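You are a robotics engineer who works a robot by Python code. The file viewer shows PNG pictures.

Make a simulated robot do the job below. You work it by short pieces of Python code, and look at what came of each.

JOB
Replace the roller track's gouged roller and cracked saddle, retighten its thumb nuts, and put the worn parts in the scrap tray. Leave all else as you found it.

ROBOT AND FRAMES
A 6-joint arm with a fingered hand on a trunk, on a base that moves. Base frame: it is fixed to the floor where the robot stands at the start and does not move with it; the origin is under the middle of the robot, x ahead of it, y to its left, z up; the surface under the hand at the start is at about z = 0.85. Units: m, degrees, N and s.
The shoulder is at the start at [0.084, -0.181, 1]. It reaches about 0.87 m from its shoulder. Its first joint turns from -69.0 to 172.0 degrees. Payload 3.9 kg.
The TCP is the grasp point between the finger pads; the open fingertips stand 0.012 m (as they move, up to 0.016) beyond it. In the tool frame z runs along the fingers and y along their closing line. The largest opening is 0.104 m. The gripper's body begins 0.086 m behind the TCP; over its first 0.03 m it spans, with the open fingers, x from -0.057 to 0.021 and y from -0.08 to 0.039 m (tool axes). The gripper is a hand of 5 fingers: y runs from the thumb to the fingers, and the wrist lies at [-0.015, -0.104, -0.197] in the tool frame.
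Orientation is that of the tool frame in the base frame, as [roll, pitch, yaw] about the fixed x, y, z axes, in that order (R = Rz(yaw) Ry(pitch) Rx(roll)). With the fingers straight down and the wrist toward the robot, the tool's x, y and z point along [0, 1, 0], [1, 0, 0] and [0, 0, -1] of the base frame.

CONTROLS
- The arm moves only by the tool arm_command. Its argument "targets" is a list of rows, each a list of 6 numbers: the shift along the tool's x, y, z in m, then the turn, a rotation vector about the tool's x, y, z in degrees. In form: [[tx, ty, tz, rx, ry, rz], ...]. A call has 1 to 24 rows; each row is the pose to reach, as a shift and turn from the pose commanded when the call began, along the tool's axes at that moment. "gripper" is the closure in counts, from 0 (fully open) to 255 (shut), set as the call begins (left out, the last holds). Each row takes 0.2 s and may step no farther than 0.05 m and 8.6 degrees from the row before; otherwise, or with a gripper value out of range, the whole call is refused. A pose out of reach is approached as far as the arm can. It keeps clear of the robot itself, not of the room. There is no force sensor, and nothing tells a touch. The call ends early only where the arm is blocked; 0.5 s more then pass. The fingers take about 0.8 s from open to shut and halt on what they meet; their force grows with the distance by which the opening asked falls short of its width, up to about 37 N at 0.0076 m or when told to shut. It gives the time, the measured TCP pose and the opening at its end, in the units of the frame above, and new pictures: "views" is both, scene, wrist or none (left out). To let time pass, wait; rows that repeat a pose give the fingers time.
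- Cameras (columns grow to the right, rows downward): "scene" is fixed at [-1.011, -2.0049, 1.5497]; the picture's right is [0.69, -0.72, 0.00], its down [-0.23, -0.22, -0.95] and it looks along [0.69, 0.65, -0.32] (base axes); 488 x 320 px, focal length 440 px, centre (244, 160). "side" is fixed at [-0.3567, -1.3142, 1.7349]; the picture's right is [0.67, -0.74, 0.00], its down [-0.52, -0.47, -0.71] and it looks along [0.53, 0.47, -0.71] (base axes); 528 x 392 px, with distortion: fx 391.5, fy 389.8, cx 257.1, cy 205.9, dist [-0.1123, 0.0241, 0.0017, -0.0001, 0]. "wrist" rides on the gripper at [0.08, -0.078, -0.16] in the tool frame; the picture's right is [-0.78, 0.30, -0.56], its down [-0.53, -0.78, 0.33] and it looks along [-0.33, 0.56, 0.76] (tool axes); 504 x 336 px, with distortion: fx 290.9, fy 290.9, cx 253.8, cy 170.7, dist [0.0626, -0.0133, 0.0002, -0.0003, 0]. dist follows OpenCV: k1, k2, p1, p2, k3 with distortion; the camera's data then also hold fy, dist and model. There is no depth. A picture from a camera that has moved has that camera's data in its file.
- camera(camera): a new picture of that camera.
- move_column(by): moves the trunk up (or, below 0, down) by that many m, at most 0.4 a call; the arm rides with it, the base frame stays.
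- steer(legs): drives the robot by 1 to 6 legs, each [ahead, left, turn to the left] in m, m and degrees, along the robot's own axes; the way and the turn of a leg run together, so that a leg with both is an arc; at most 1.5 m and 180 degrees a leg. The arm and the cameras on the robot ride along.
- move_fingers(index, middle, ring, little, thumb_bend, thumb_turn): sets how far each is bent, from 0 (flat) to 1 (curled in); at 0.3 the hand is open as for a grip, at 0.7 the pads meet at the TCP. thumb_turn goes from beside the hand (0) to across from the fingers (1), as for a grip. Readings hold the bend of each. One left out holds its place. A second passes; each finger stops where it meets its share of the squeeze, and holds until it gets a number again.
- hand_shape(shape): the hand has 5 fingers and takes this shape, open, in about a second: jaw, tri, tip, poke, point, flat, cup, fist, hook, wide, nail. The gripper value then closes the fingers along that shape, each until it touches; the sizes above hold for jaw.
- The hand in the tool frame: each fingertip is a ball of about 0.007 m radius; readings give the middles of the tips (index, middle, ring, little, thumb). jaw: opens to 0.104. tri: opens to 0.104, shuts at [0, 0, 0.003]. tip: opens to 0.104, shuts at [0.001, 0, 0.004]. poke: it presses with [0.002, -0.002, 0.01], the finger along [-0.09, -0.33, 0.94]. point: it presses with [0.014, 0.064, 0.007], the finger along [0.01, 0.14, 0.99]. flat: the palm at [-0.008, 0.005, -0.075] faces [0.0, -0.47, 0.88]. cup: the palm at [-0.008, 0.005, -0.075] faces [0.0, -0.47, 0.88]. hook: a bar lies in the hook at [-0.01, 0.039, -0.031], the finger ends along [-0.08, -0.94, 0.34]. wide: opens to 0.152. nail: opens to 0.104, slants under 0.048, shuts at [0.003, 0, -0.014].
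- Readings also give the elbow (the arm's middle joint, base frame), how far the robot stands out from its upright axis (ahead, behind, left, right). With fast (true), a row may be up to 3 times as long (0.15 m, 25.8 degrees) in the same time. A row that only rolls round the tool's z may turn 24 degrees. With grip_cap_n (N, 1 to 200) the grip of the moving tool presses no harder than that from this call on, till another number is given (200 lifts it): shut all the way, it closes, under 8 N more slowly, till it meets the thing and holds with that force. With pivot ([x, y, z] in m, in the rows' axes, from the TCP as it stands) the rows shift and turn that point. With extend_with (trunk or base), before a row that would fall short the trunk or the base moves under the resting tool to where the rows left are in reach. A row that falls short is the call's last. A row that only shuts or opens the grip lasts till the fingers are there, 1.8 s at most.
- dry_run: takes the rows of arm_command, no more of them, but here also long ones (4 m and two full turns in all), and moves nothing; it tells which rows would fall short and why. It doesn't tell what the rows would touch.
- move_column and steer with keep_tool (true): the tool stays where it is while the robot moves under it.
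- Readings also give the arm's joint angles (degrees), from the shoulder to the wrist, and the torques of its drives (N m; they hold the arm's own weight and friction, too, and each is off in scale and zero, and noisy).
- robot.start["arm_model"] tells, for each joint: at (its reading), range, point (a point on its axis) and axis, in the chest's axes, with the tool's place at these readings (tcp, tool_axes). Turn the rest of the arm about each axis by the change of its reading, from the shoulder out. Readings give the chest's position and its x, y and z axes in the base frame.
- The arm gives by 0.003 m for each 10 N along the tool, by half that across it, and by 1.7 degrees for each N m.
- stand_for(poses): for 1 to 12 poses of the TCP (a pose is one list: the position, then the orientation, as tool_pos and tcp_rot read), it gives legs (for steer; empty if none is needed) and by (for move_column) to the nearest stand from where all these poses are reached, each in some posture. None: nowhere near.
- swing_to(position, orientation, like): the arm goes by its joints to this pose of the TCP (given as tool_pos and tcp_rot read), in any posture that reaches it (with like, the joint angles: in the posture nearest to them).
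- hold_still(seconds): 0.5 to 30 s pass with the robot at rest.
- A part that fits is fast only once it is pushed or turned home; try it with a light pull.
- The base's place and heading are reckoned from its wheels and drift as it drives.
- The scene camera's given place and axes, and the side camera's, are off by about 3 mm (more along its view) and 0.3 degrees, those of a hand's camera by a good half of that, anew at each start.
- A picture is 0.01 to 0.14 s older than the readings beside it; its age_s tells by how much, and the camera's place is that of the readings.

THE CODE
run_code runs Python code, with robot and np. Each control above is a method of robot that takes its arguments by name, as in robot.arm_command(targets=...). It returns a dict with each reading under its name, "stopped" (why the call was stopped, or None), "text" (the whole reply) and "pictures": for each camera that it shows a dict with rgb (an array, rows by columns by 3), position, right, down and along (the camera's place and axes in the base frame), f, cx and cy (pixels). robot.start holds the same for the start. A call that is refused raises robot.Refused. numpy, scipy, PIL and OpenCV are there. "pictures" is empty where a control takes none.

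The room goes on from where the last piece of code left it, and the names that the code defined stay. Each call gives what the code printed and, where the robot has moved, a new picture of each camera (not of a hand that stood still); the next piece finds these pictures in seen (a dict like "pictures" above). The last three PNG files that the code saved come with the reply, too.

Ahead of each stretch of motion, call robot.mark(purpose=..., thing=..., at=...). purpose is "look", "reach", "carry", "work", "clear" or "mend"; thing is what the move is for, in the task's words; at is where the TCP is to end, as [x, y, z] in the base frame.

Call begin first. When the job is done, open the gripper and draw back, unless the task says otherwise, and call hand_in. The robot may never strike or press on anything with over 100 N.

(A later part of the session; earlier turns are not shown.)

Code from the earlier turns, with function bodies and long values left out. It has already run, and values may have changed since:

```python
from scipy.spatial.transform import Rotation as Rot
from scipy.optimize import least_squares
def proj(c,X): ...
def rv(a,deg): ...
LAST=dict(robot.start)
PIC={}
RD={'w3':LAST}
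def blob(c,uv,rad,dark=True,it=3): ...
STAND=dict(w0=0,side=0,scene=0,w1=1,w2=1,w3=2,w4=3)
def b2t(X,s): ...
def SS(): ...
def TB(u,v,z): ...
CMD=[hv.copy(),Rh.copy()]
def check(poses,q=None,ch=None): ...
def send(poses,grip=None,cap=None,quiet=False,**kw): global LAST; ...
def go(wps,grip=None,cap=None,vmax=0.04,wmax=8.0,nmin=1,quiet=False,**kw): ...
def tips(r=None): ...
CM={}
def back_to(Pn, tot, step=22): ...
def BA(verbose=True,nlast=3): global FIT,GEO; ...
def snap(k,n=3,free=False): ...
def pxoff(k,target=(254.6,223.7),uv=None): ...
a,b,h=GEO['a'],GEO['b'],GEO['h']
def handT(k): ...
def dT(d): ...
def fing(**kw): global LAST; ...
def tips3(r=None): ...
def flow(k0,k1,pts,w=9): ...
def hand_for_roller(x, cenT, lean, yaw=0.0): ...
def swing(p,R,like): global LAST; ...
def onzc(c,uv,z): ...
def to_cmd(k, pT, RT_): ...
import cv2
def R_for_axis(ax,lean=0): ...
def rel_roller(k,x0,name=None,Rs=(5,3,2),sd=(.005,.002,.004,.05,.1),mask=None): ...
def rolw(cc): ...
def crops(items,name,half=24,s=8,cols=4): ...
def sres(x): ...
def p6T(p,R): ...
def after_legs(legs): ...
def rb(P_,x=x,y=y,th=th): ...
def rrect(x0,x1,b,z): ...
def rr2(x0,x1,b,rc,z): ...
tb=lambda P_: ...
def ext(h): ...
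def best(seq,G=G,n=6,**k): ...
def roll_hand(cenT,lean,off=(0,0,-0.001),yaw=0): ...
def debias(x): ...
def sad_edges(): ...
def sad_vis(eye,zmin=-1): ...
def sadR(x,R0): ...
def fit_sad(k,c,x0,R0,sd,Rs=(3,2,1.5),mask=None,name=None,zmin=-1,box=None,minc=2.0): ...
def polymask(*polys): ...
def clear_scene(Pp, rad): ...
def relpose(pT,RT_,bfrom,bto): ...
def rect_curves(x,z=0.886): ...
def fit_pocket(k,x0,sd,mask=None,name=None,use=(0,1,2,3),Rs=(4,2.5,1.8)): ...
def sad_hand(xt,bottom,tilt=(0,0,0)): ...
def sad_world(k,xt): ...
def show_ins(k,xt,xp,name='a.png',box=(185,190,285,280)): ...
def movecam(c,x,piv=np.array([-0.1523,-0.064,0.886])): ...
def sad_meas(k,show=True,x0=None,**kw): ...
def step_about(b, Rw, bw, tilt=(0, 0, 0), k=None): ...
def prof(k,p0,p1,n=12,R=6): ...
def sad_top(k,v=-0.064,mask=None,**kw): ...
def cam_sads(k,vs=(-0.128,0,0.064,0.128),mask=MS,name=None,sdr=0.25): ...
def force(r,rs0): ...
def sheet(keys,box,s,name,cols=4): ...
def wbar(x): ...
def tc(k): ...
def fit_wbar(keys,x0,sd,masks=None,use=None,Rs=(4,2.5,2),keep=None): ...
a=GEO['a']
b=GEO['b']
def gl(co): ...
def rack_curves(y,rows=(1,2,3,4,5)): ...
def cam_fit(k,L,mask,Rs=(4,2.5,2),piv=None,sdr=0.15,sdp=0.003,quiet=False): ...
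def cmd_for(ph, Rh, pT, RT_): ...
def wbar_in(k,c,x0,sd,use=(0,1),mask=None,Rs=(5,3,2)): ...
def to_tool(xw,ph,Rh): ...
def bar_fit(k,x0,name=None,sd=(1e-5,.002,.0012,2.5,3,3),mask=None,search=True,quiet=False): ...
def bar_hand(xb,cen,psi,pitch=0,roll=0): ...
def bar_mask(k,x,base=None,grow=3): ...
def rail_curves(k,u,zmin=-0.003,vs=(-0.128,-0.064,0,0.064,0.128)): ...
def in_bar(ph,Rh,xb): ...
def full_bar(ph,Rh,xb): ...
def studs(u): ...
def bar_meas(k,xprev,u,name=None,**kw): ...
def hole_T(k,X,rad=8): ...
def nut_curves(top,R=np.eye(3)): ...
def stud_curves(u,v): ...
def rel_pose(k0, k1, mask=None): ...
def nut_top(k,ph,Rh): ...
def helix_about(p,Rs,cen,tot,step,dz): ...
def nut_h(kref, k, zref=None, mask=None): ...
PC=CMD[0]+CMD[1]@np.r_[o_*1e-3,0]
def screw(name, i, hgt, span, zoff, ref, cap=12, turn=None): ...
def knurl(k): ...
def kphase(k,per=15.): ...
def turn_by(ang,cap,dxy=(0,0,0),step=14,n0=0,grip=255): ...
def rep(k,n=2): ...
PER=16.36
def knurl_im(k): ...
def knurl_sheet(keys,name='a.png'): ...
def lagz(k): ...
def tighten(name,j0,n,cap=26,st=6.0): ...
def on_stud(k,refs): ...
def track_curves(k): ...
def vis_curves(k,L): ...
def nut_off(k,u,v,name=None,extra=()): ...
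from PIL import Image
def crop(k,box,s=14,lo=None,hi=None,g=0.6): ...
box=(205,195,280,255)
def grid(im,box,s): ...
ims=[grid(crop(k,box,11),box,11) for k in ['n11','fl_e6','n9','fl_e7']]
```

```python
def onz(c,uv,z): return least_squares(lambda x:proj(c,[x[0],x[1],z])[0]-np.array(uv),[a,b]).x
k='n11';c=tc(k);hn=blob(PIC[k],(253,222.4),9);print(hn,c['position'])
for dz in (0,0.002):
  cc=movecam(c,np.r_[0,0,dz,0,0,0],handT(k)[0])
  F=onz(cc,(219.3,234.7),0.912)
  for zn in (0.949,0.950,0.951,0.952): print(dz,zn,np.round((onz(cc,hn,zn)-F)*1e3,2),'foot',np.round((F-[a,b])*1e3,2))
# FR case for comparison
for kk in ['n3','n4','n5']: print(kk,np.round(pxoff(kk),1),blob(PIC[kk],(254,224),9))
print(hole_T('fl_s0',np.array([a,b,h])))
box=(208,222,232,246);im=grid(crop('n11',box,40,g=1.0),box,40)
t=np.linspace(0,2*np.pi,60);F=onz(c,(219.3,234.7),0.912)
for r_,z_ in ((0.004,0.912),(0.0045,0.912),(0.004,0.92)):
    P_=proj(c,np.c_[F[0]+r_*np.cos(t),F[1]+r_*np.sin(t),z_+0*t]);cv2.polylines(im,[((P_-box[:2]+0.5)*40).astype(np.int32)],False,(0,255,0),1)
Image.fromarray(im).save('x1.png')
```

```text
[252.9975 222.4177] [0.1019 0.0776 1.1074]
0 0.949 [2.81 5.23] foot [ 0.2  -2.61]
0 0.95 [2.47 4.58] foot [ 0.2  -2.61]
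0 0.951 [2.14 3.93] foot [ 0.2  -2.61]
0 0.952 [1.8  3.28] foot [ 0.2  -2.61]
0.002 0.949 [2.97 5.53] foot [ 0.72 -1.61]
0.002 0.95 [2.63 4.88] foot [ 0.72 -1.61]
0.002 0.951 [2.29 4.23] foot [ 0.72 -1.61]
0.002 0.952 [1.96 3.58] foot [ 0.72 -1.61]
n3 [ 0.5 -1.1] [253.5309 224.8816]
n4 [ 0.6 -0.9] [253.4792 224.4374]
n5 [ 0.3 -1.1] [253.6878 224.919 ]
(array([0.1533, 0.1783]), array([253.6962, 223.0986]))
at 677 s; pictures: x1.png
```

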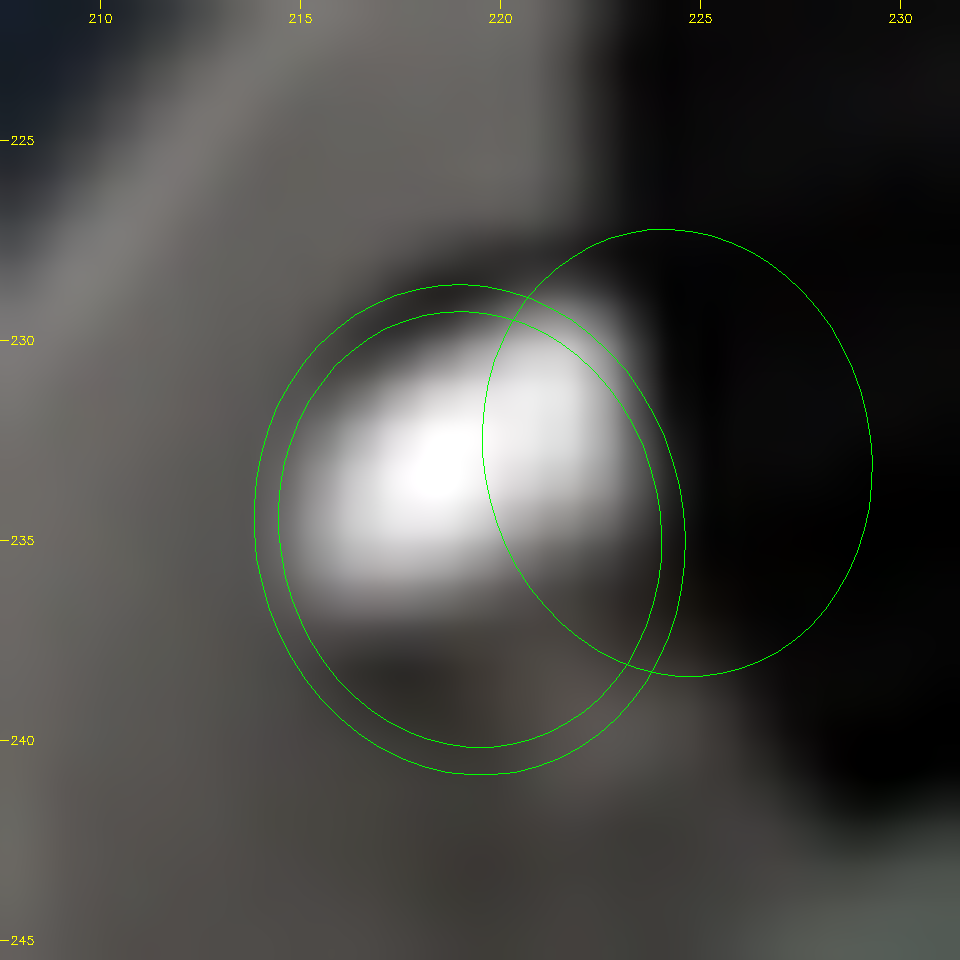

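```python
box=(205,195,280,255)
ks=['n3','n4','n5','n11','fl_e7','n10']
ims=[grid(crop(k,box,8),box,8) for k in ks]
Image.fromarray(np.vstack([np.hstack(ims[:3]),np.hstack(ims[3:])])).save('x1.png')
for k,v_ in [('n3',-b),('n4',-b),('n5',-b),('n11',b),('fl_e7',b),('n10',b)]:
    ph,Rh=handT(k);c=tc(k);hn=blob(PIC[k],(254,223),9);zn=ph[2]+0.004
    N=least_squares(lambda x:proj(c,[x[0],x[1],zn])[0]-hn,[a,v_]).x
    print(k,np.round(ph,4),'hole',np.round(hn,1),'foot if centred',np.round(proj(c,[N[0],N[1],0.912])[0],1),np.round(Rot.from_matrix(Rh).as_euler('xyz',degrees=True),1))
```

```text
n3 [ 0.1516 -0.1792  0.9518] hole [253.5 224.9] foot if centred [221.7 236.2] [179.8  -0.2 175.1]
n4 [ 0.1528 -0.1776  0.9424] hole [253.5 224.4] foot if centred [227.7 233.7] [179.7  -0.2 175.2]
n5 [ 0.1523 -0.1784  0.9371] hole [253.7 224.9] foot if centred [231.3 232.9] [179.6  -0.1 175.2]
n11 [0.1556 0.1794 0.9475] hole [253.  222.4] foot if centred [223.9 233.1] [ 179.6   -0.1 -162.2]
fl_e7 [0.1537 0.1781 0.9396] hole [255.3 222.2] foot if centred [231.2 230.5] [-179.7    0.2 -162.1]
n10 [0.1544 0.18   0.9488] hole [252.3 223.1] foot if centred [222.4 234.1] [ 179.6   -0.2 -162.1]
at 677 s; pictures: x1.png
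```

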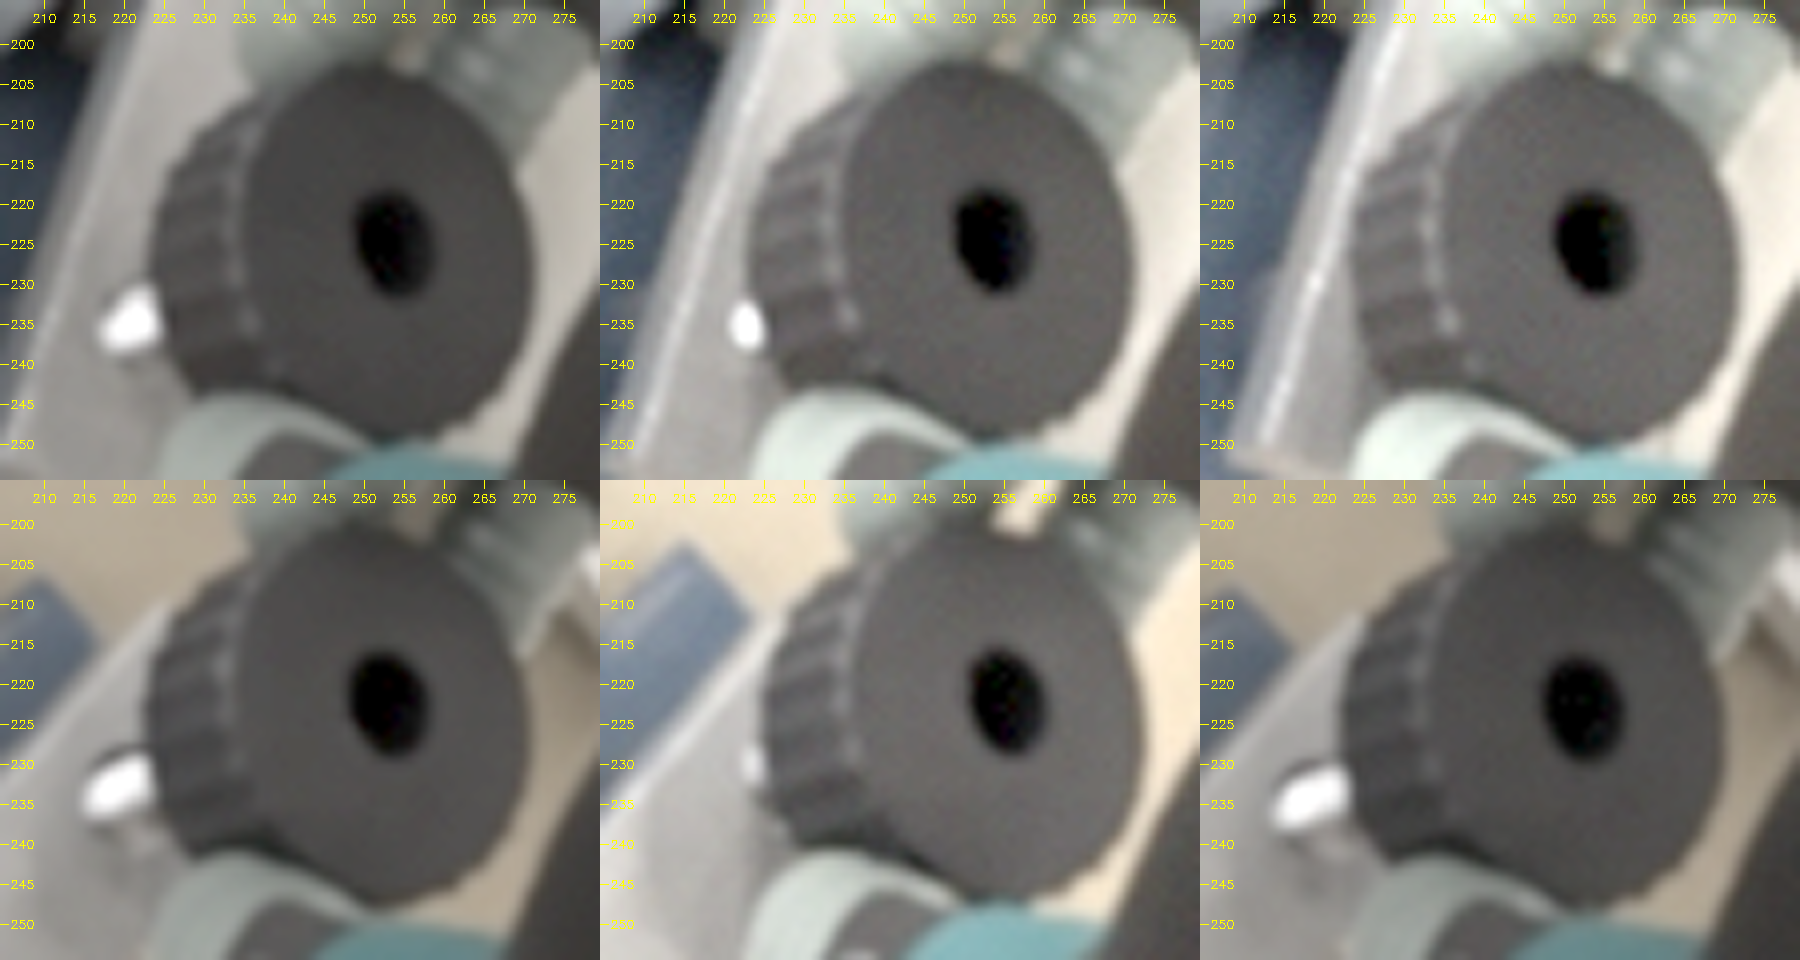

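```python
r=go([(CMD[0]+dT([-0.0004,-0.0016,0.003]),CMD[1]),(CMD[0]+dT([-0.0004,-0.0016,0.0]),CMD[1])],vmax=0.003)
snap('n12',4);print(np.round(pxoff('n12'),1),np.round(handT('n12')[0],4),force(LAST,[RD['n9'],RD['n10']]))
d=nut_off('n12',a,b)
def footpred(k,u_,v_):
    ph,Rh=handT(k);c=tc(k);hn=blob(PIC[k],(254,223),9);zn=ph[2]+0.004
    N=least_squares(lambda x:proj(c,[x[0],x[1],zn])[0]-hn,[u_,v_]).x
    print(k,np.round(ph,4),'hole',np.round(hn,1),'foot if centred',np.round(proj(c,[N[0],N[1],0.912])[0],1))
footpred('n12',a,b)
ims=[grid(crop(k,box,10),box,10) for k in ['n11','n12']]
Image.fromarray(np.hstack(ims)).save('x1.png')
```

```text
t 679.0 stop None dp mm [-0.5 -0.1  1.5] dr [ 0.4  0.1 -0.2] w 0.0242 at [0.1537 0.1774 0.9435]
[ 1.4 -0.5] [0.1535 0.1767 0.9441] (array([0.9, 0.2, 0.2]), array([ 0.57,  0.06,  0.29,  0.06, -0.  ,  0.01]), array([ 0.33,  0.27, -0.47,  0.09, -0.19,  0.04]))
cam [-1.69  1.09  2.38] [ 0.16 -0.01  0.03] sd [0.3  0.16 0.47] [0.1  0.11 0.08] 104
n12 [-1.7  -1.08 12.96]
n12 [0.1535 0.1767 0.9441] hole [252.7 223.3] foot if centred [225.8 233. ]
at 679 s; pictures: scene, wrist, side, x1.png
```

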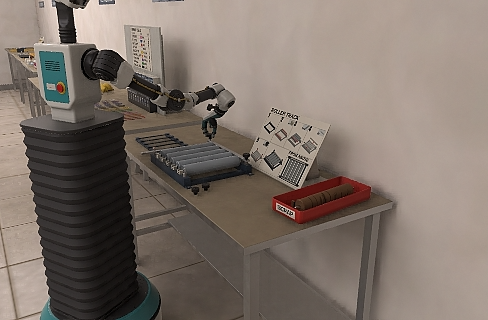

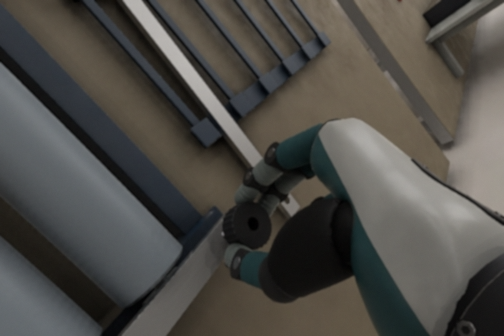

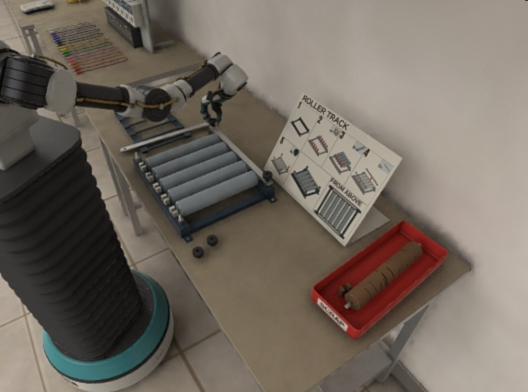

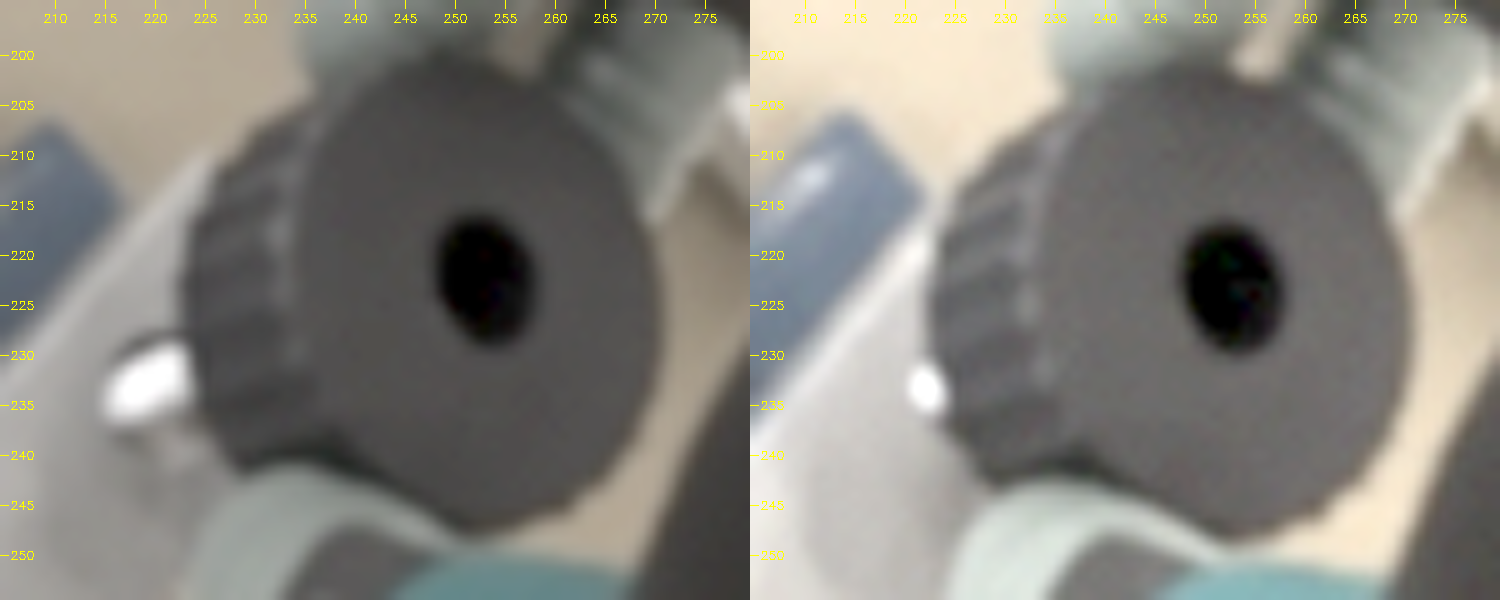

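```python
r=go([(CMD[0]+dT([-0.0003,-0.0002,-0.0062]),CMD[1])],vmax=0.004)
snap('n13',4);print(np.round(pxoff('n13'),1),np.round(handT('n13')[0],4),force(LAST,[RD['n9'],RD['n10'],RD['n12']]))
d=nut_off('n13',a,b);D=on_stud('n13',['fl_e4','fl_e5','fl_e6']);print(PC,CMD[0])
```

```text
t 679.9 stop None dp mm [ 0.2 -0.5  2.5] dr [ 0.4  0.1 -0.1] w 0.0249 at [0.1541 0.177  0.9383]
[ 1.6 -0.8] [0.1539 0.1771 0.9383] (array([ 1.9, -0. ,  0.1]), array([ 0.57,  0.06,  0.29,  0.06, -0.01,  0.01]), array([-1.17, -0.28, -0.36,  0.18, -0.37,  0.1 ]))
cam [-1.36  0.98  2.67] [ 0.06 -0.    0.04] sd [0.3  0.15 0.46] [0.1  0.11 0.08] 75
n13 [-0.95 -1.11  7.43]
rel fl_e4 n13 [-1.83  1.18  2.89 -0.18 -0.71  0.29] n 65 inl 5
   fl_e4 [-1.74 -2.07  5.46]
rel fl_e5 n13 [-0.99  1.67  0.9  -0.15  0.01  0.3 ] n 66 inl 7
   fl_e5 [-1.05 -1.33  2.9 ]
rel fl_e6 n13 [-0.63  2.65  1.36 -0.29  0.32  0.3 ] n 66 inl 9
   fl_e6 [-0.68 -1.1   2.95]
[ 0.355 -0.724  0.936] [ 0.4557 -0.3826  0.9358]
at 680 s; pictures: scene, wrist, side
```

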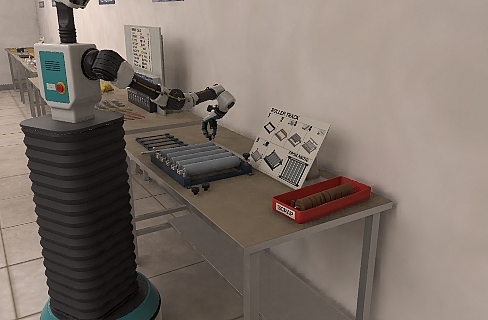

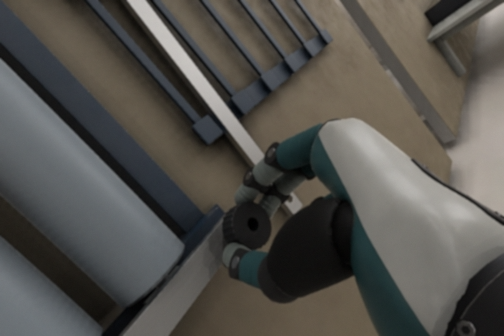

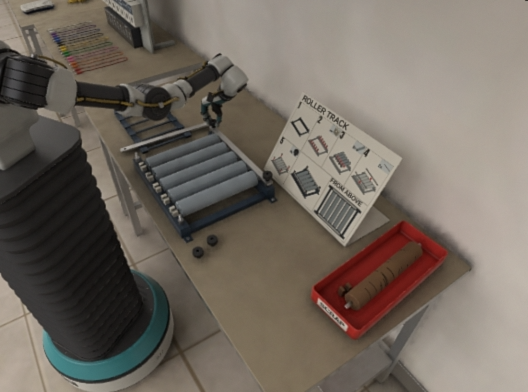

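```python
PC=CMD[0]+CMD[1]@np.array([0.0011,-0.0004,0]);print(PC,b2t(PC,SS()))
for sp in (180,190,200): print(sp,check(helix_about(CMD[0],CMD[1],PC,-sp,14,-0.002)))
print(check([(CMD[0],rv([0,0,1],5)@CMD[1]),(CMD[0],rv([0,0,1],10)@CMD[1])]))
```

```text
[ 0.4546 -0.3831  0.9358] [0.1529 0.1767 0.9358]
180 {'margin': 12.7, 'elbow': -0.046, 'err': 0.0, 'q': [49.0, -5.0, 35.0, -39.0, -95.0, 107.0]}
190 {'margin': -1.6, 'elbow': -0.046, 'err': 0.0, 'q': [57.0, -5.0, 20.0, -35.0, -95.0, 119.0]}
200 {'margin': -11.4, 'elbow': -0.045, 'err': 0.0123, 'q': [62.0, -5.0, 11.0, -31.0, -96.0, 130.0]}
{'margin': 4.8, 'elbow': -0.206, 'err': 0.0088, 'q': [60.0, 14.0, 27.0, 43.0, -95.0, -101.0]}
at 680 s; pictures: none, as the robot has not moved
```

```python
robot.mark(purpose='work',thing='far left thumb nut',at=[float(PC[0]),float(PC[1]),0.9335])
r=send(helix_about(CMD[0],CMD[1],PC,-180,14,-0.0015),fast=True)
rep('fl_t0');print(np.round(handT('fl_t0')[0],4),nut_h('fl_s0','fl_t0'),np.round(handT('fl_s0')[0],4))
```

```text
t 683.1 stop None dp mm [0.3 0.2 3.6] dr [ 0.  -0.2 -0.3] w 0.0236 at [0.1522 0.1763 0.9379]
fl_t0 683.1 off [ 1.9 -0.7] knurl (3.4, 1.84) J7 [-0.81, -1.15, -0.15] lag [ 0.  -0.2 -0.3] w 0.0236 [[8.4, 18.2, 3.7], [-9.2, 17.1, 4.6], [1.3, -21.0, 2.5]]
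rel fl_s0 fl_t0 [1.02 1.61 2.76 0.94 0.44 0.34] n 18 inl 9
[0.1525 0.1757 0.9379] (np.float64(5.72), 1.81) [0.153  0.1784 0.9342]
at 683 s; pictures: scene, wrist, side
```

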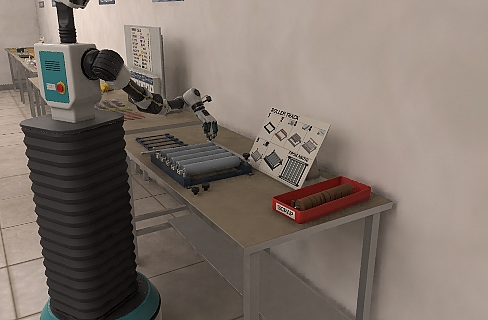

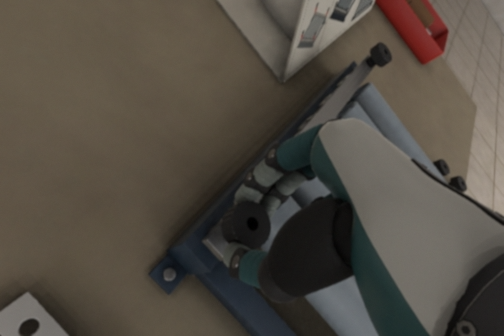

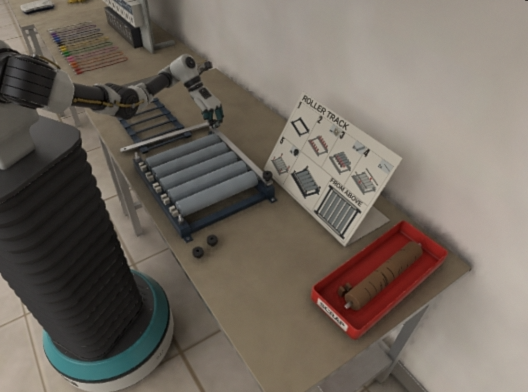

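```python
z=screw('flc',1,0.0034,180,0.0,'fl_t0')
z=screw('flc',2,0.0028,180,0.0,'fl_t0')
for k in ['flc_t1','flc_t2']: print(k,nut_h('fl_s0',k),np.round(handT(k)[0],4),lagz(k))
bx=(130,170,300,310)
Image.fromarray(np.hstack([grid(crop(k,bx,4),bx,4) for k in ['fl_s0','fl_t0','flc_t2']])).save('x1.png')
```

```text
rel fl_t0 flc_t1 [-1.41 -0.38  0.16 -0.05 -0.14 -0.46] n 20 inl 13
1 690.6 start [ 1.4 -1.2] end [ 1.9 -1.1] height (np.float64(-0.56), 0.02) J [5.57, -0.93, -0.87, -0.11] w 0.0249 [[9.1, 18.0, 4.4], [-8.8, 17.8, 4.1], [1.2, -21.5, 2.9]] dp [ 0.2 -0.1  1.7]
rel fl_t0 flc_t2 [-0.57  0.39 -0.12 -0.34 -0.17 -0.34] n 20 inl 12
2 698.4 start [-0.3 -1.9] end [ 1.1 -1.5] height (np.float64(-1.41), 0.22) J [5.39, -0.78, -0.74, -0.11] w 0.0238 [[8.9, 17.0, 3.9], [-8.4, 18.1, 3.5], [2.0, -21.1, 2.1]] dp [ 1.3 -1.5  2.5]
rel fl_s0 flc_t1 [-1.17  1.42  1.    0.43  0.07  0.05] n 17 inl 6
flc_t1 (np.float64(3.48), 0.67) [0.1543 0.1762 0.9381] -0.17
rel fl_s0 flc_t2 [-0.75  1.63 -0.16  0.34 -0.01  0.02] n 18 inl 5
flc_t2 (np.float64(2.79), 0.28) [0.1543 0.1756 0.9378] -0.21
at 698 s; pictures: scene, wrist, side
```

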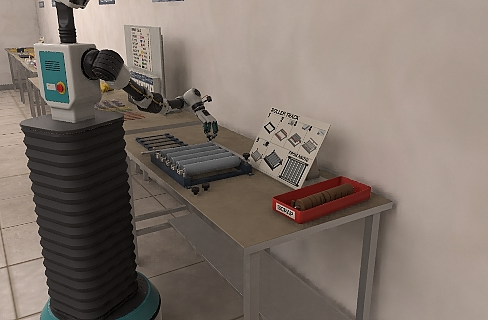

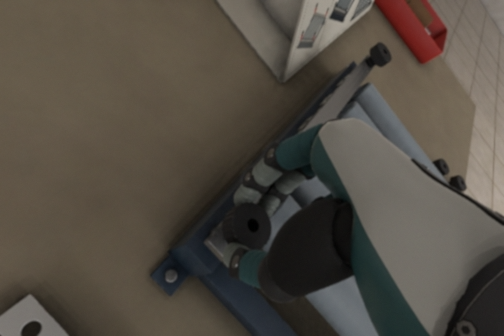

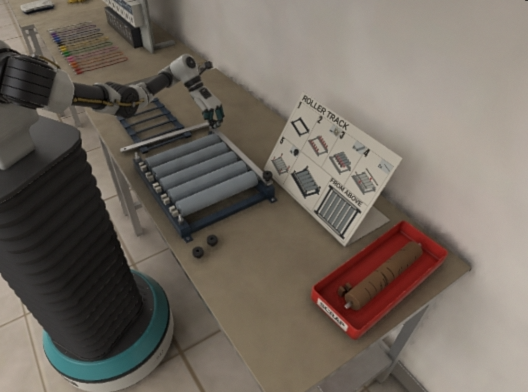

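```python
z=screw('flc',3,0.0022,180,0.0,'fl_t0')
z=screw('flc',4,0.0016,180,0.0,'fl_t0')
for k in ['flc_t3','flc_t4']: print(k,nut_h('fl_s0',k),np.round(handT(k)[0],4),lagz(k))
bx=(130,170,300,310)
Image.fromarray(np.hstack([grid(crop(k,bx,4),bx,4) for k in ['fl_s0','flc_t4']])).save('x3.png')
```

```text
rel fl_t0 flc_t3 [-0.35 -0.84  0.02 -0.41 -0.25 -0.36] n 21 inl 9
3 706.3 start [ 0.7 -1.5] end [ 1.2 -0.9] height (np.float64(-2.08), 0.18) J [4.89, -0.74, -1.37, -0.15] w 0.0252 [[8.9, 18.1, 4.1], [-8.1, 17.7, 3.0], [1.1, -21.3, 3.1]] dp [1.1 0.6 2.3]
rel fl_t0 flc_t4 [-0.77 -0.32  0.07 -0.13 -0.26 -0.1 ] n 21 inl 14
4 714.5 start [ 0.7 -1.3] end [ 1.  -0.4] height (np.float64(-2.17), 0.01) J [5.03, -1.15, -1.12, -0.04] w 0.0232 [[10.4, 18.1, 4.7], [-8.1, 18.7, 2.8], [1.0, -19.4, 2.8]] dp [1.4 0.8 3.2]
rel fl_s0 flc_t3 [-0.19  0.82  0.3   0.04  0.02  0.11] n 18 inl 7
flc_t3 (np.float64(1.62), 0.46) [0.1538 0.1774 0.937 ] -0.3
rel fl_s0 flc_t4 [-0.55  1.14  0.44  0.5  -0.01  0.27] n 18 inl 7
flc_t4 (np.float64(1.87), 0.83) [0.1544 0.1775 0.937 ] -0.42
at 714 s; pictures: scene, wrist, side, x3.png
```

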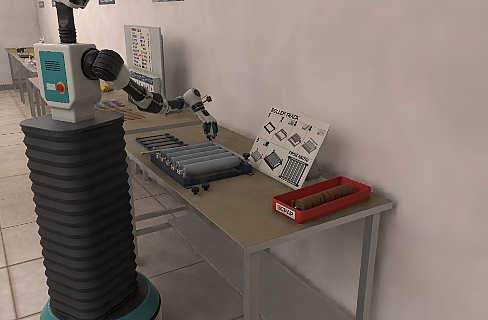

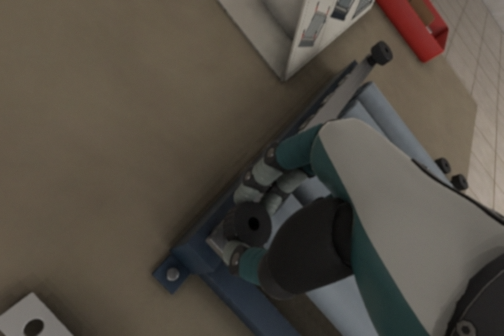

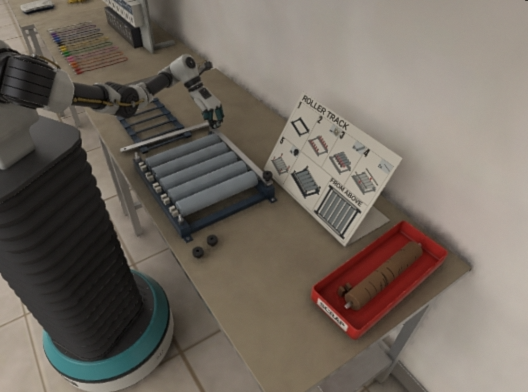

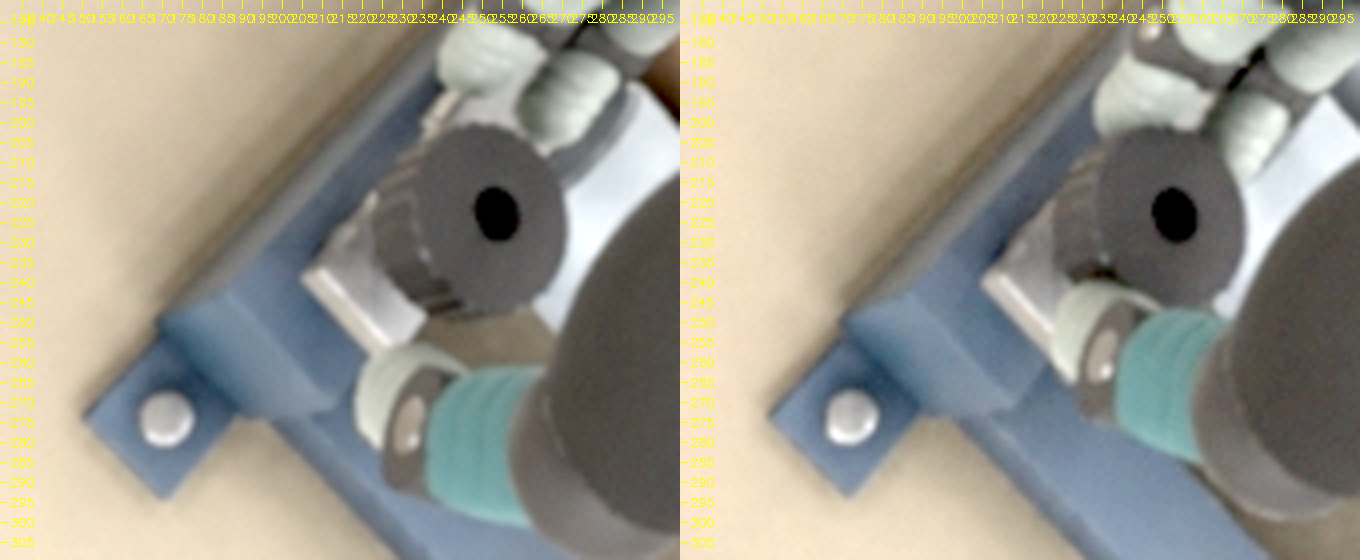

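```python
back_to(np.r_[PC[:2],h-0.004+0.0010],180);snap('flc_u5',1,True);print(np.round(pxoff('flc_u5'),1),LAST['joint torques'][4:],lagz('flc_u5'))
r=turn_by(-90,12,n0=1);rep('flc_t5a');print(lagz('flc_t5a'))
```

```text
[ 0.8 -1.5] [0.09, 0.0, 0.05] 0.08
flc_t5a 721.1 off [ 0.4 -0.1] knurl (-3.1, 1.92) J7 [-1.04, 0.14, 0.06] lag [ 0.4 -0.2 -0.2] w 0.0238 [[8.8, 18.3, 4.2], [-9.3, 20.0, 5.0], [-0.2, -19.9, 3.3]]
-0.19
at 721 s; pictures: scene, wrist, side
```

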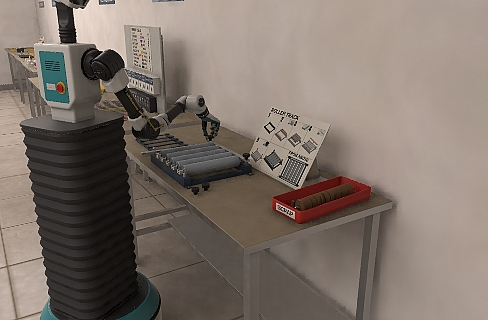

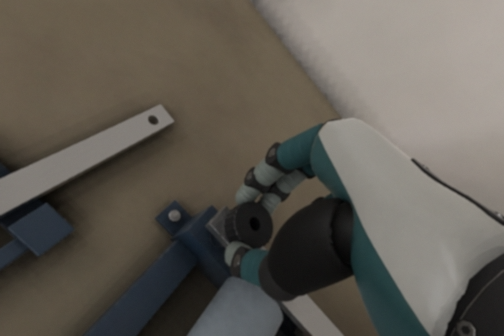

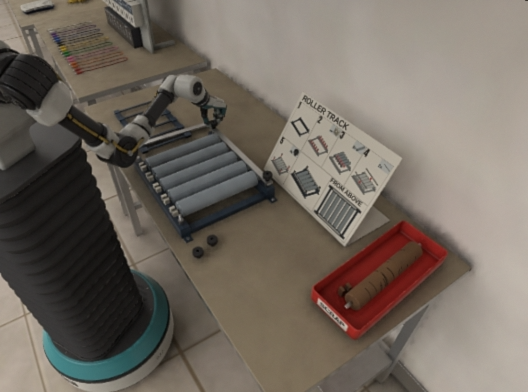

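```python
r=turn_by(-90,12);rep('flc_t5');print(lagz('flc_t5'),nut_h('fl_t0','flc_t5'),nut_h('fl_s0','flc_t5'))
for k in ['fl_t0','flc_t1','flc_t2','flc_t3','flc_t4','flc_t5']: print(k,kphase(k,PER),lagz(k),RD[k]['joint torques'][4:])
```

```text
flc_t5 723.2 off [ 1.2 -1.1] knurl (-3.4, 1.83) J7 [-1.17, -1.27, -0.09] lag [ 0.4 -0.3 -0.2] w 0.0234 [[8.9, 18.3, 4.3], [-9.0, 19.0, 3.8], [1.0, -20.8, 3.0]]
rel fl_t0 flc_t5 [-0.49  0.03 -0.79 -0.11 -0.22 -0.44] n 20 inl 15
rel fl_s0 flc_t5 [ 0.02  1.59  1.33  0.76 -0.01  0.02] n 18 inl 9
-0.2 (np.float64(-3.03), 0.1) (np.float64(2.47), 1.09)
fl_t0 (3.4, 1.84) -0.26 [-0.81, -1.15, -0.15]
flc_t1 (0.2, 1.81) -0.17 [-0.93, -0.87, -0.11]
flc_t2 (-2.1, 1.88) -0.21 [-0.78, -0.74, -0.11]
flc_t3 (-3.1, 1.99) -0.3 [-0.74, -1.37, -0.15]
flc_t4 (-1.1, 1.83) -0.42 [-1.15, -1.12, -0.04]
flc_t5 (-3.4, 1.83) -0.2 [-1.17, -1.27, -0.09]
at 723 s; pictures: scene, wrist, side
```

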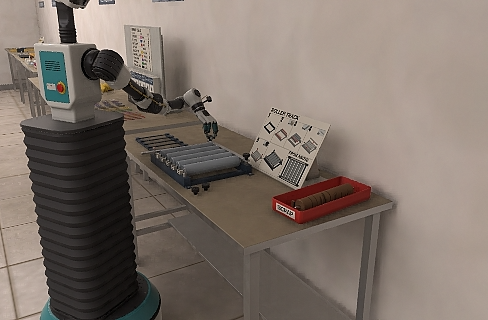

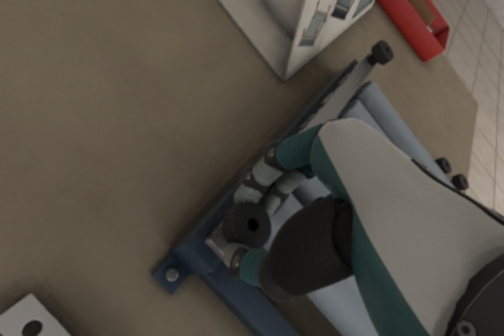

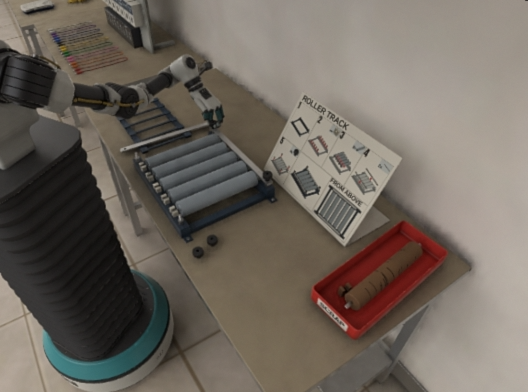

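```python
back_to(np.r_[PC[:2],h-0.004+0.0003],180);snap('flc_u6',1,True);print(np.round(pxoff('flc_u6'),1),LAST['joint torques'][4:],lagz('flc_u6'))
tot=0
for i,st in enumerate([48,25,25,25]):
    r=turn_by(-st,26,step=8.3,n0=1 if i==0 else 0);tot+=st;k='flc_f%d'%i;rep(k);L_=lagz(k);print('  tot',tot,'lag',L_)
    if L_>0.05: break
```

```text
[ 0.3 -0.7] [-0.02, -0.03, 0.08] 0.33
flc_f0 732.9 off [-0.3 -0.3] knurl (6.5, 3.03) J7 [-0.45, 0.69, 0.08] lag [0.4 0.1 0.1] w 0.0197 [[10.4, 16.3, 3.6], [-9.5, 18.5, 3.5], [-1.5, -20.8, 3.3]]
  tot 48 lag 0.11
at 733 s; pictures: scene, wrist, side
```

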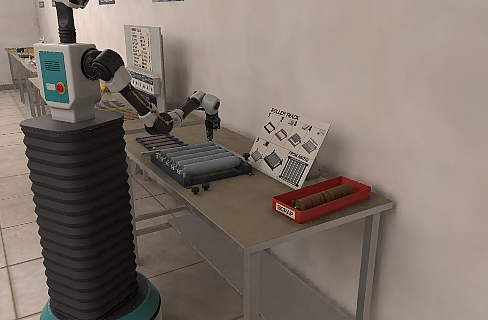

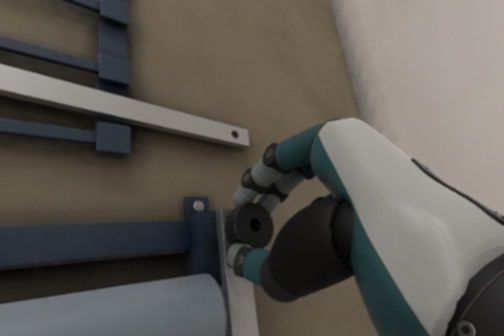

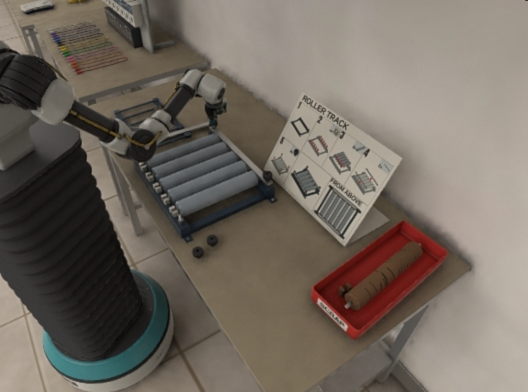

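```python
def psi_of(k):
    Rh=handT(k)[1];return round(float(np.degrees(np.arctan2(Rh[1,1],Rh[0,1]))),0)
def tipsof(k):
    r=RD[k];return None
for k in PIC:
    if k.startswith('fr') and RD[k]['clock']>600 or k.startswith('flc'):
        print(k,RD[k]['clock'],'psi',psi_of(k),'lag',lagz(k),'J',RD[k]['joint torques'][4:],'w',RD[k]['grip_width'],'kn',kphase(k,PER))
print(PER)
r=turn_by(-25,26,step=8.3);tot+=25;k='flc_f1';rep(k);print('  tot',tot,'lag',lagz(k))
```

```text
fr_t1 600.6 psi -120.0 lag 0.23 J [-0.15, -0.66, -0.13] w 0.0231 kn (-1.4, 3.64)
fr_u2 604.8 psi 85.0 lag 0.03 J [0.0, 0.08, 0.07] w 0.0454 kn (6.7, 2.86)
fr_t2 609.7 psi -120.0 lag 0.11 J [-0.55, -0.88, -0.1] w 0.0249 kn (-8.0, 3.45)
fr_u3 614.0 psi 85.0 lag -0.06 J [0.0, 0.07, 0.07] w 0.0457 kn (0.1, 2.91)
fr_t3 618.6 psi -120.0 lag -0.04 J [-0.5, -1.08, -0.18] w 0.0245 kn (-5.4, 3.74)
fr_u4 622.9 psi 85.0 lag 0.05 J [-0.02, 0.08, 0.07] w 0.0449 kn (2.8, 2.95)
fr_t4 627.4 psi -120.0 lag -0.11 J [-0.73, -0.82, -0.04] w 0.0249 kn (1.3, 3.32)
fr_u5 632.3 psi 85.0 lag -0.02 J [0.1, 0.05, 0.06] w 0.0453 kn (-6.5, 2.87)
fr_t5a 636.5 psi -65.0 lag 0.14 J [-1.32, -1.23, -0.14] w 0.0235 kn (-3.4, 1.68)
fr_t5b 637.7 psi -92.0 lag 0.18 J [-1.2, -1.59, -0.16] w 0.0235 kn (-4.4, 3.15)
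fr_t5c 638.9 psi -120.0 lag 0.09 J [-0.95, -1.44, -0.09] w 0.0235 kn (-5.7, 3.14)
fr_u6 642.6 psi 10.0 lag -0.22 J [-1.01, 0.54, 0.0] w 0.0444 kn (3.6, 1.46)
fr_t6_0 644.4 psi 10.0 lag -0.18 J [-1.01, 0.5, -0.01] w 0.0217 kn (3.6, 1.55)
fr_t6_1 645.6 psi -4.0 lag 0.09 J [-1.22, 0.3, 0.04] w 0.0215 kn (2.3, 1.4)
fr_t6_2 646.7 psi -18.0 lag -0.01 J [-1.42, 0.11, 0.05] w 0.0216 kn (0.4, 1.21)
fr_t6_3 647.6 psi -32.0 lag 0.07 J [-1.38, -0.11, 0.05] w 0.0212 kn (2.6, 1.29)
fr_t6_4 648.8 psi -56.0 lag 0.11 J [-0.86, -0.32, -0.04] w 0.0211 kn (3.3, 1.56)
fr_t6_5 650.1 psi -81.0 lag 0.08 J [-0.89, -0.52, 0.02] w 0.02 kn (-0.2, 2.12)
fr_t6_6 651.4 psi -105.0 lag 0.31 J [-0.71, -1.12, -0.02] w 0.0198 kn (-3.6, 3.13)
fr_t6_7 652.2 psi -112.0 lag 0.32 J [-0.73, -1.21, 0.0] w 0.0201 kn (-1.0, 3.09)
fr_t6_8 652.9 psi -119.0 lag 0.52 J [-0.26, -1.01, -0.02] w 0.0204 kn (-3.6, 2.96)
fr_u7 655.5 psi -45.0 lag 0.14 J [-1.33, 0.13, -0.01] w 0.0459 kn (-5.9, 1.36)
fr_t7_0 657.5 psi -45.0 lag 0.01 J [-1.14, 0.11, 0.0] w 0.0252 kn (-5.9, 1.68)
fr_t7_1 658.4 psi -53.0 lag 0.15 J [-1.69, -0.19, -0.04] w 0.0234 kn (1.8, 1.14)
fr_t7_2 659.4 psi -61.0 lag 0.22 J [-1.23, -0.58, 0.13] w 0.0215 kn (-5.0, 1.23)
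fr_t7_3 660.3 psi -69.0 lag 0.42 J [-1.66, -0.93, 0.18] w 0.0219 kn (-4.2, 1.48)
fr_t7_4 661.0 psi -77.0 lag 0.8 J [-1.46, -1.0, 0.23] w 0.0221 kn (-6.1, 1.89)
fr_t7_5 661.8 psi -83.0 lag 0.7 J [-1.48, -1.42, 0.24] w 0.0222 kn (8.0, 2.41)
fr_t7_6 662.6 psi -89.0 lag 0.85 J [-1.21, -1.43, 0.32] w 0.0222 kn (6.5, 2.78)
fr_t7_7 663.9 psi -96.0 lag -0.23 J [0.94, -1.69, -0.47] w 0.0088 kn (-5.2, 0.1)
flc_u1 686.4 psi 108.0 lag 0.11 J [-0.02, -0.03, 0.05] w 0.0449 kn (2.1, 3.78)
flc_t1 690.6 psi -72.0 lag -0.17 J [-0.93, -0.87, -0.11] w 0.0249 kn (0.2, 1.81)
flc_u2 694.2 psi 108.0 lag 0.14 J [0.01, 0.0, 0.05] w 0.0444 kn (0.2, 4.02)
flc_t2 698.4 psi -72.0 lag -0.21 J [-0.78, -0.74, -0.11] w 0.0238 kn (-2.1, 1.88)
flc_u3 702.2 psi 108.0 lag 0.12 J [0.1, -0.02, 0.08] w 0.0447 kn (-3.5, 3.54)
flc_t3 706.3 psi -72.0 lag -0.3 J [-0.74, -1.37, -0.15] w 0.0252 kn (-3.1, 1.99)
flc_u4 709.9 psi 108.0 lag 0.25 J [0.15, -0.01, 0.07] w 0.0445 kn (-3.6, 3.15)
flc_t4 714.5 psi -72.0 lag -0.42 J [-1.15, -1.12, -0.04] w 0.0232 kn (-1.1, 1.83)
flc_u5 718.0 psi 108.0 lag 0.08 J [0.09, 0.0, 0.05] w 0.0451 kn (-2.3, 3.59)
flc_t5a 721.1 psi 18.0 lag -0.19 J [-1.04, 0.14, 0.06] w 0.0238 kn (-3.1, 1.92)
flc_t5 723.2 psi -72.0 lag -0.2 J [-1.17, -1.27, -0.09] w 0.0234 kn (-3.4, 1.83)
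flc_u6 729.9 psi 108.0 lag 0.33 J [-0.02, -0.03, 0.08] w 0.0439 kn (-3.8, 3.66)
flc_f0 732.9 psi 60.0 lag 0.11 J [-0.45, 0.69, 0.08] w 0.0197 kn (6.5, 3.03)
16.36
flc_f1 734.3 off [-0.1 -0.3] knurl (3.9, 2.18) J7 [-1.11, 0.04, 0.22] lag [0.5 0.2 0.4] w 0.0196 [[10.4, 16.3, 3.6], [-8.2, 18.3, 4.8], [-1.6, -20.2, 2.4]]
  tot 73 lag 0.44
at 734 s; pictures: scene, wrist, side
```

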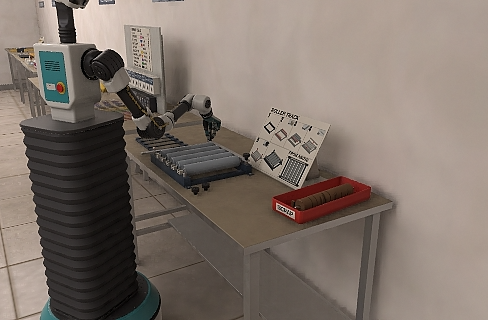

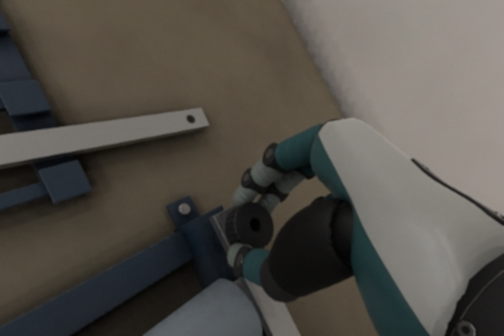

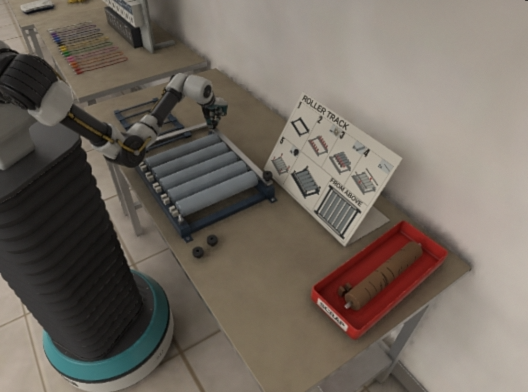

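```python
for i in (2,3):
    r=turn_by(-8,26,step=8.3);tot+=8;k='flc_f%d'%i;rep(k);L_=lagz(k);print('  tot',tot,'lag',L_)
    if L_>0.7 or LAST['joint torques'][-1]>0.42: break
```

```text
flc_f2 735.0 off [ 0.  -0.3] knurl (3.3, 2.14) J7 [-1.17, 0.41, 0.25] lag [ 0.7 -0.2  0.9] w 0.0196 [[10.4, 16.3, 3.6], [-8.3, 19.0, 3.8], [-1.4, -19.8, 2.3]]
  tot 81 lag 0.83
at 735 s; pictures: scene, wrist, side
```

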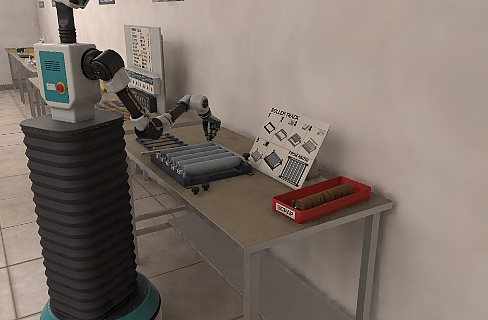

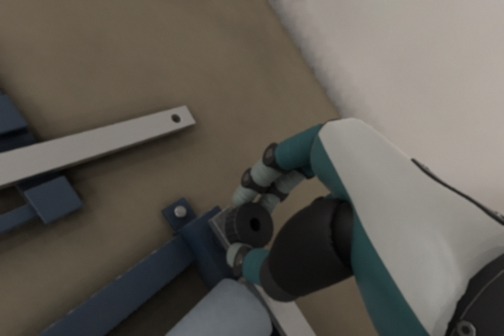

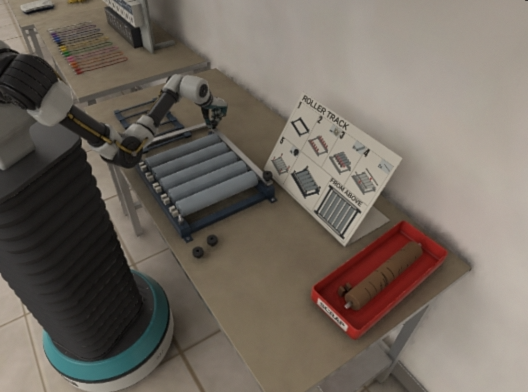

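```python
_L=LAST
for k in ['fr_t6_4','fr_t6_6','fr_t6_8','fr_t7_0','fr_t7_1','fr_t7_2','fr_t7_3','fr_t7_4','fr_t7_5','fr_t7_6','flc_f0','flc_f1','flc_f2']:
    LAST=RD[k];print(k,np.round(tips()*1e3,1).tolist(),np.round(pxoff(k),1),RD[k]['joint torques'],np.round(np.array(RD[k]['tool_pos'])-CM[k][0],4)*1e3)
LAST=_L
bx=(215,180,295,275)
Image.fromarray(np.hstack([grid(crop(k,bx,5),bx,5) for k in ['fr_t7_4','fr_t7_6','flc_f0','flc_f2']])).save('x4.png')
```

```text
fr_t6_4 [[8.4, 18.2, 4.1], [-10.7, 18.4, 4.3], [0.6, -20.3, 2.8]] [-1.4  1.1] [9.11, 9.34, -0.17, 4.33, -0.86, -0.32, -0.04] [-0.2 -0.  -0.3]
fr_t6_6 [[10.1, 17.0, 3.9], [-8.4, 19.1, 3.5], [-1.9, -18.8, 2.0]] [-1.5  1.5] [13.11, 7.26, -0.14, 5.15, -0.71, -1.12, -0.02] [-0.2 -0.7 -1.7]
fr_t6_8 [[7.8, 18.8, 3.8], [-8.4, 19.1, 3.5], [-2.1, -19.2, 1.8]] [-1.9  1.5] [15.14, 5.19, -0.12, 4.93, -0.26, -1.01, -0.02] [ 2.3 -1.7 -0.5]
fr_t7_0 [[9.7, 18.2, 3.8], [-7.9, 19.3, 4.2], [1.6, -19.9, 2.6]] [-0.7  0.9] [9.5, 11.88, -0.04, 5.03, -1.14, 0.11, 0.0] [-1.3  1.1 -1.8]
fr_t7_1 [[10.2, 16.7, 2.6], [-8.8, 18.7, 4.4], [-2.3, -18.8, 2.1]] [-1.4  0.9] [9.79, 11.87, -0.1, 4.28, -1.69, -0.19, -0.04] [-0.3  1.8 -1.6]
fr_t7_2 [[9.0, 17.3, 5.0], [-8.8, 18.7, 4.4], [-4.0, -20.2, 1.9]] [-2.8  1.3] [9.02, 11.39, -0.28, 4.6, -1.23, -0.58, 0.13] [ 1.1  1.1 -1.5]
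fr_t7_3 [[8.8, 17.5, 3.3], [-8.8, 18.7, 4.4], [-2.5, -19.9, 2.4]] [-2.4  1.1] [10.9, 10.87, -0.16, 4.45, -1.66, -0.93, 0.18] [ 0.9  0.7 -1.3]
fr_t7_4 [[8.8, 17.5, 3.3], [-8.8, 18.7, 4.4], [-2.5, -19.9, 2.4]] [-2.3  1.2] [11.62, 10.88, -0.05, 5.4, -1.46, -1.0, 0.23] [ 1.   0.2 -1.9]
fr_t7_5 [[8.8, 17.5, 3.3], [-8.8, 18.7, 4.4], [-2.5, -19.9, 2.4]] [-2.4  1.2] [12.22, 9.38, -0.14, 4.81, -1.48, -1.42, 0.24] [ 1.   0.1 -1.7]
fr_t7_6 [[8.8, 17.5, 3.3], [-9.7, 21.0, 4.0], [-1.4, -18.7, 2.0]] [-2.6  1.7] [11.96, 8.73, -0.14, 4.56, -1.21, -1.43, 0.32] [ 1.5  0.3 -1.8]
flc_f0 [[10.4, 16.3, 3.6], [-9.5, 18.5, 3.5], [-1.5, -20.8, 3.3]] [-0.3 -0.3] [17.66, 4.07, -0.04, 7.38, -0.45, 0.69, 0.08] [-0.   0.7  2.6]
flc_f1 [[10.4, 16.3, 3.6], [-8.2, 18.3, 4.8], [-1.6, -20.2, 2.4]] [-0.1 -0.3] [14.27, 3.12, -0.09, 7.08, -1.11, 0.04, 0.22] [-0.   1.2  2.7]
flc_f2 [[10.4, 16.3, 3.6], [-8.3, 19.0, 3.8], [-1.4, -19.8, 2.3]] [ 0.  -0.3] [15.23, 2.68, -0.11, 6.91, -1.17, 0.41, 0.25] [0.4 1.1 2.7]
at 735 s; pictures: x4.png
```

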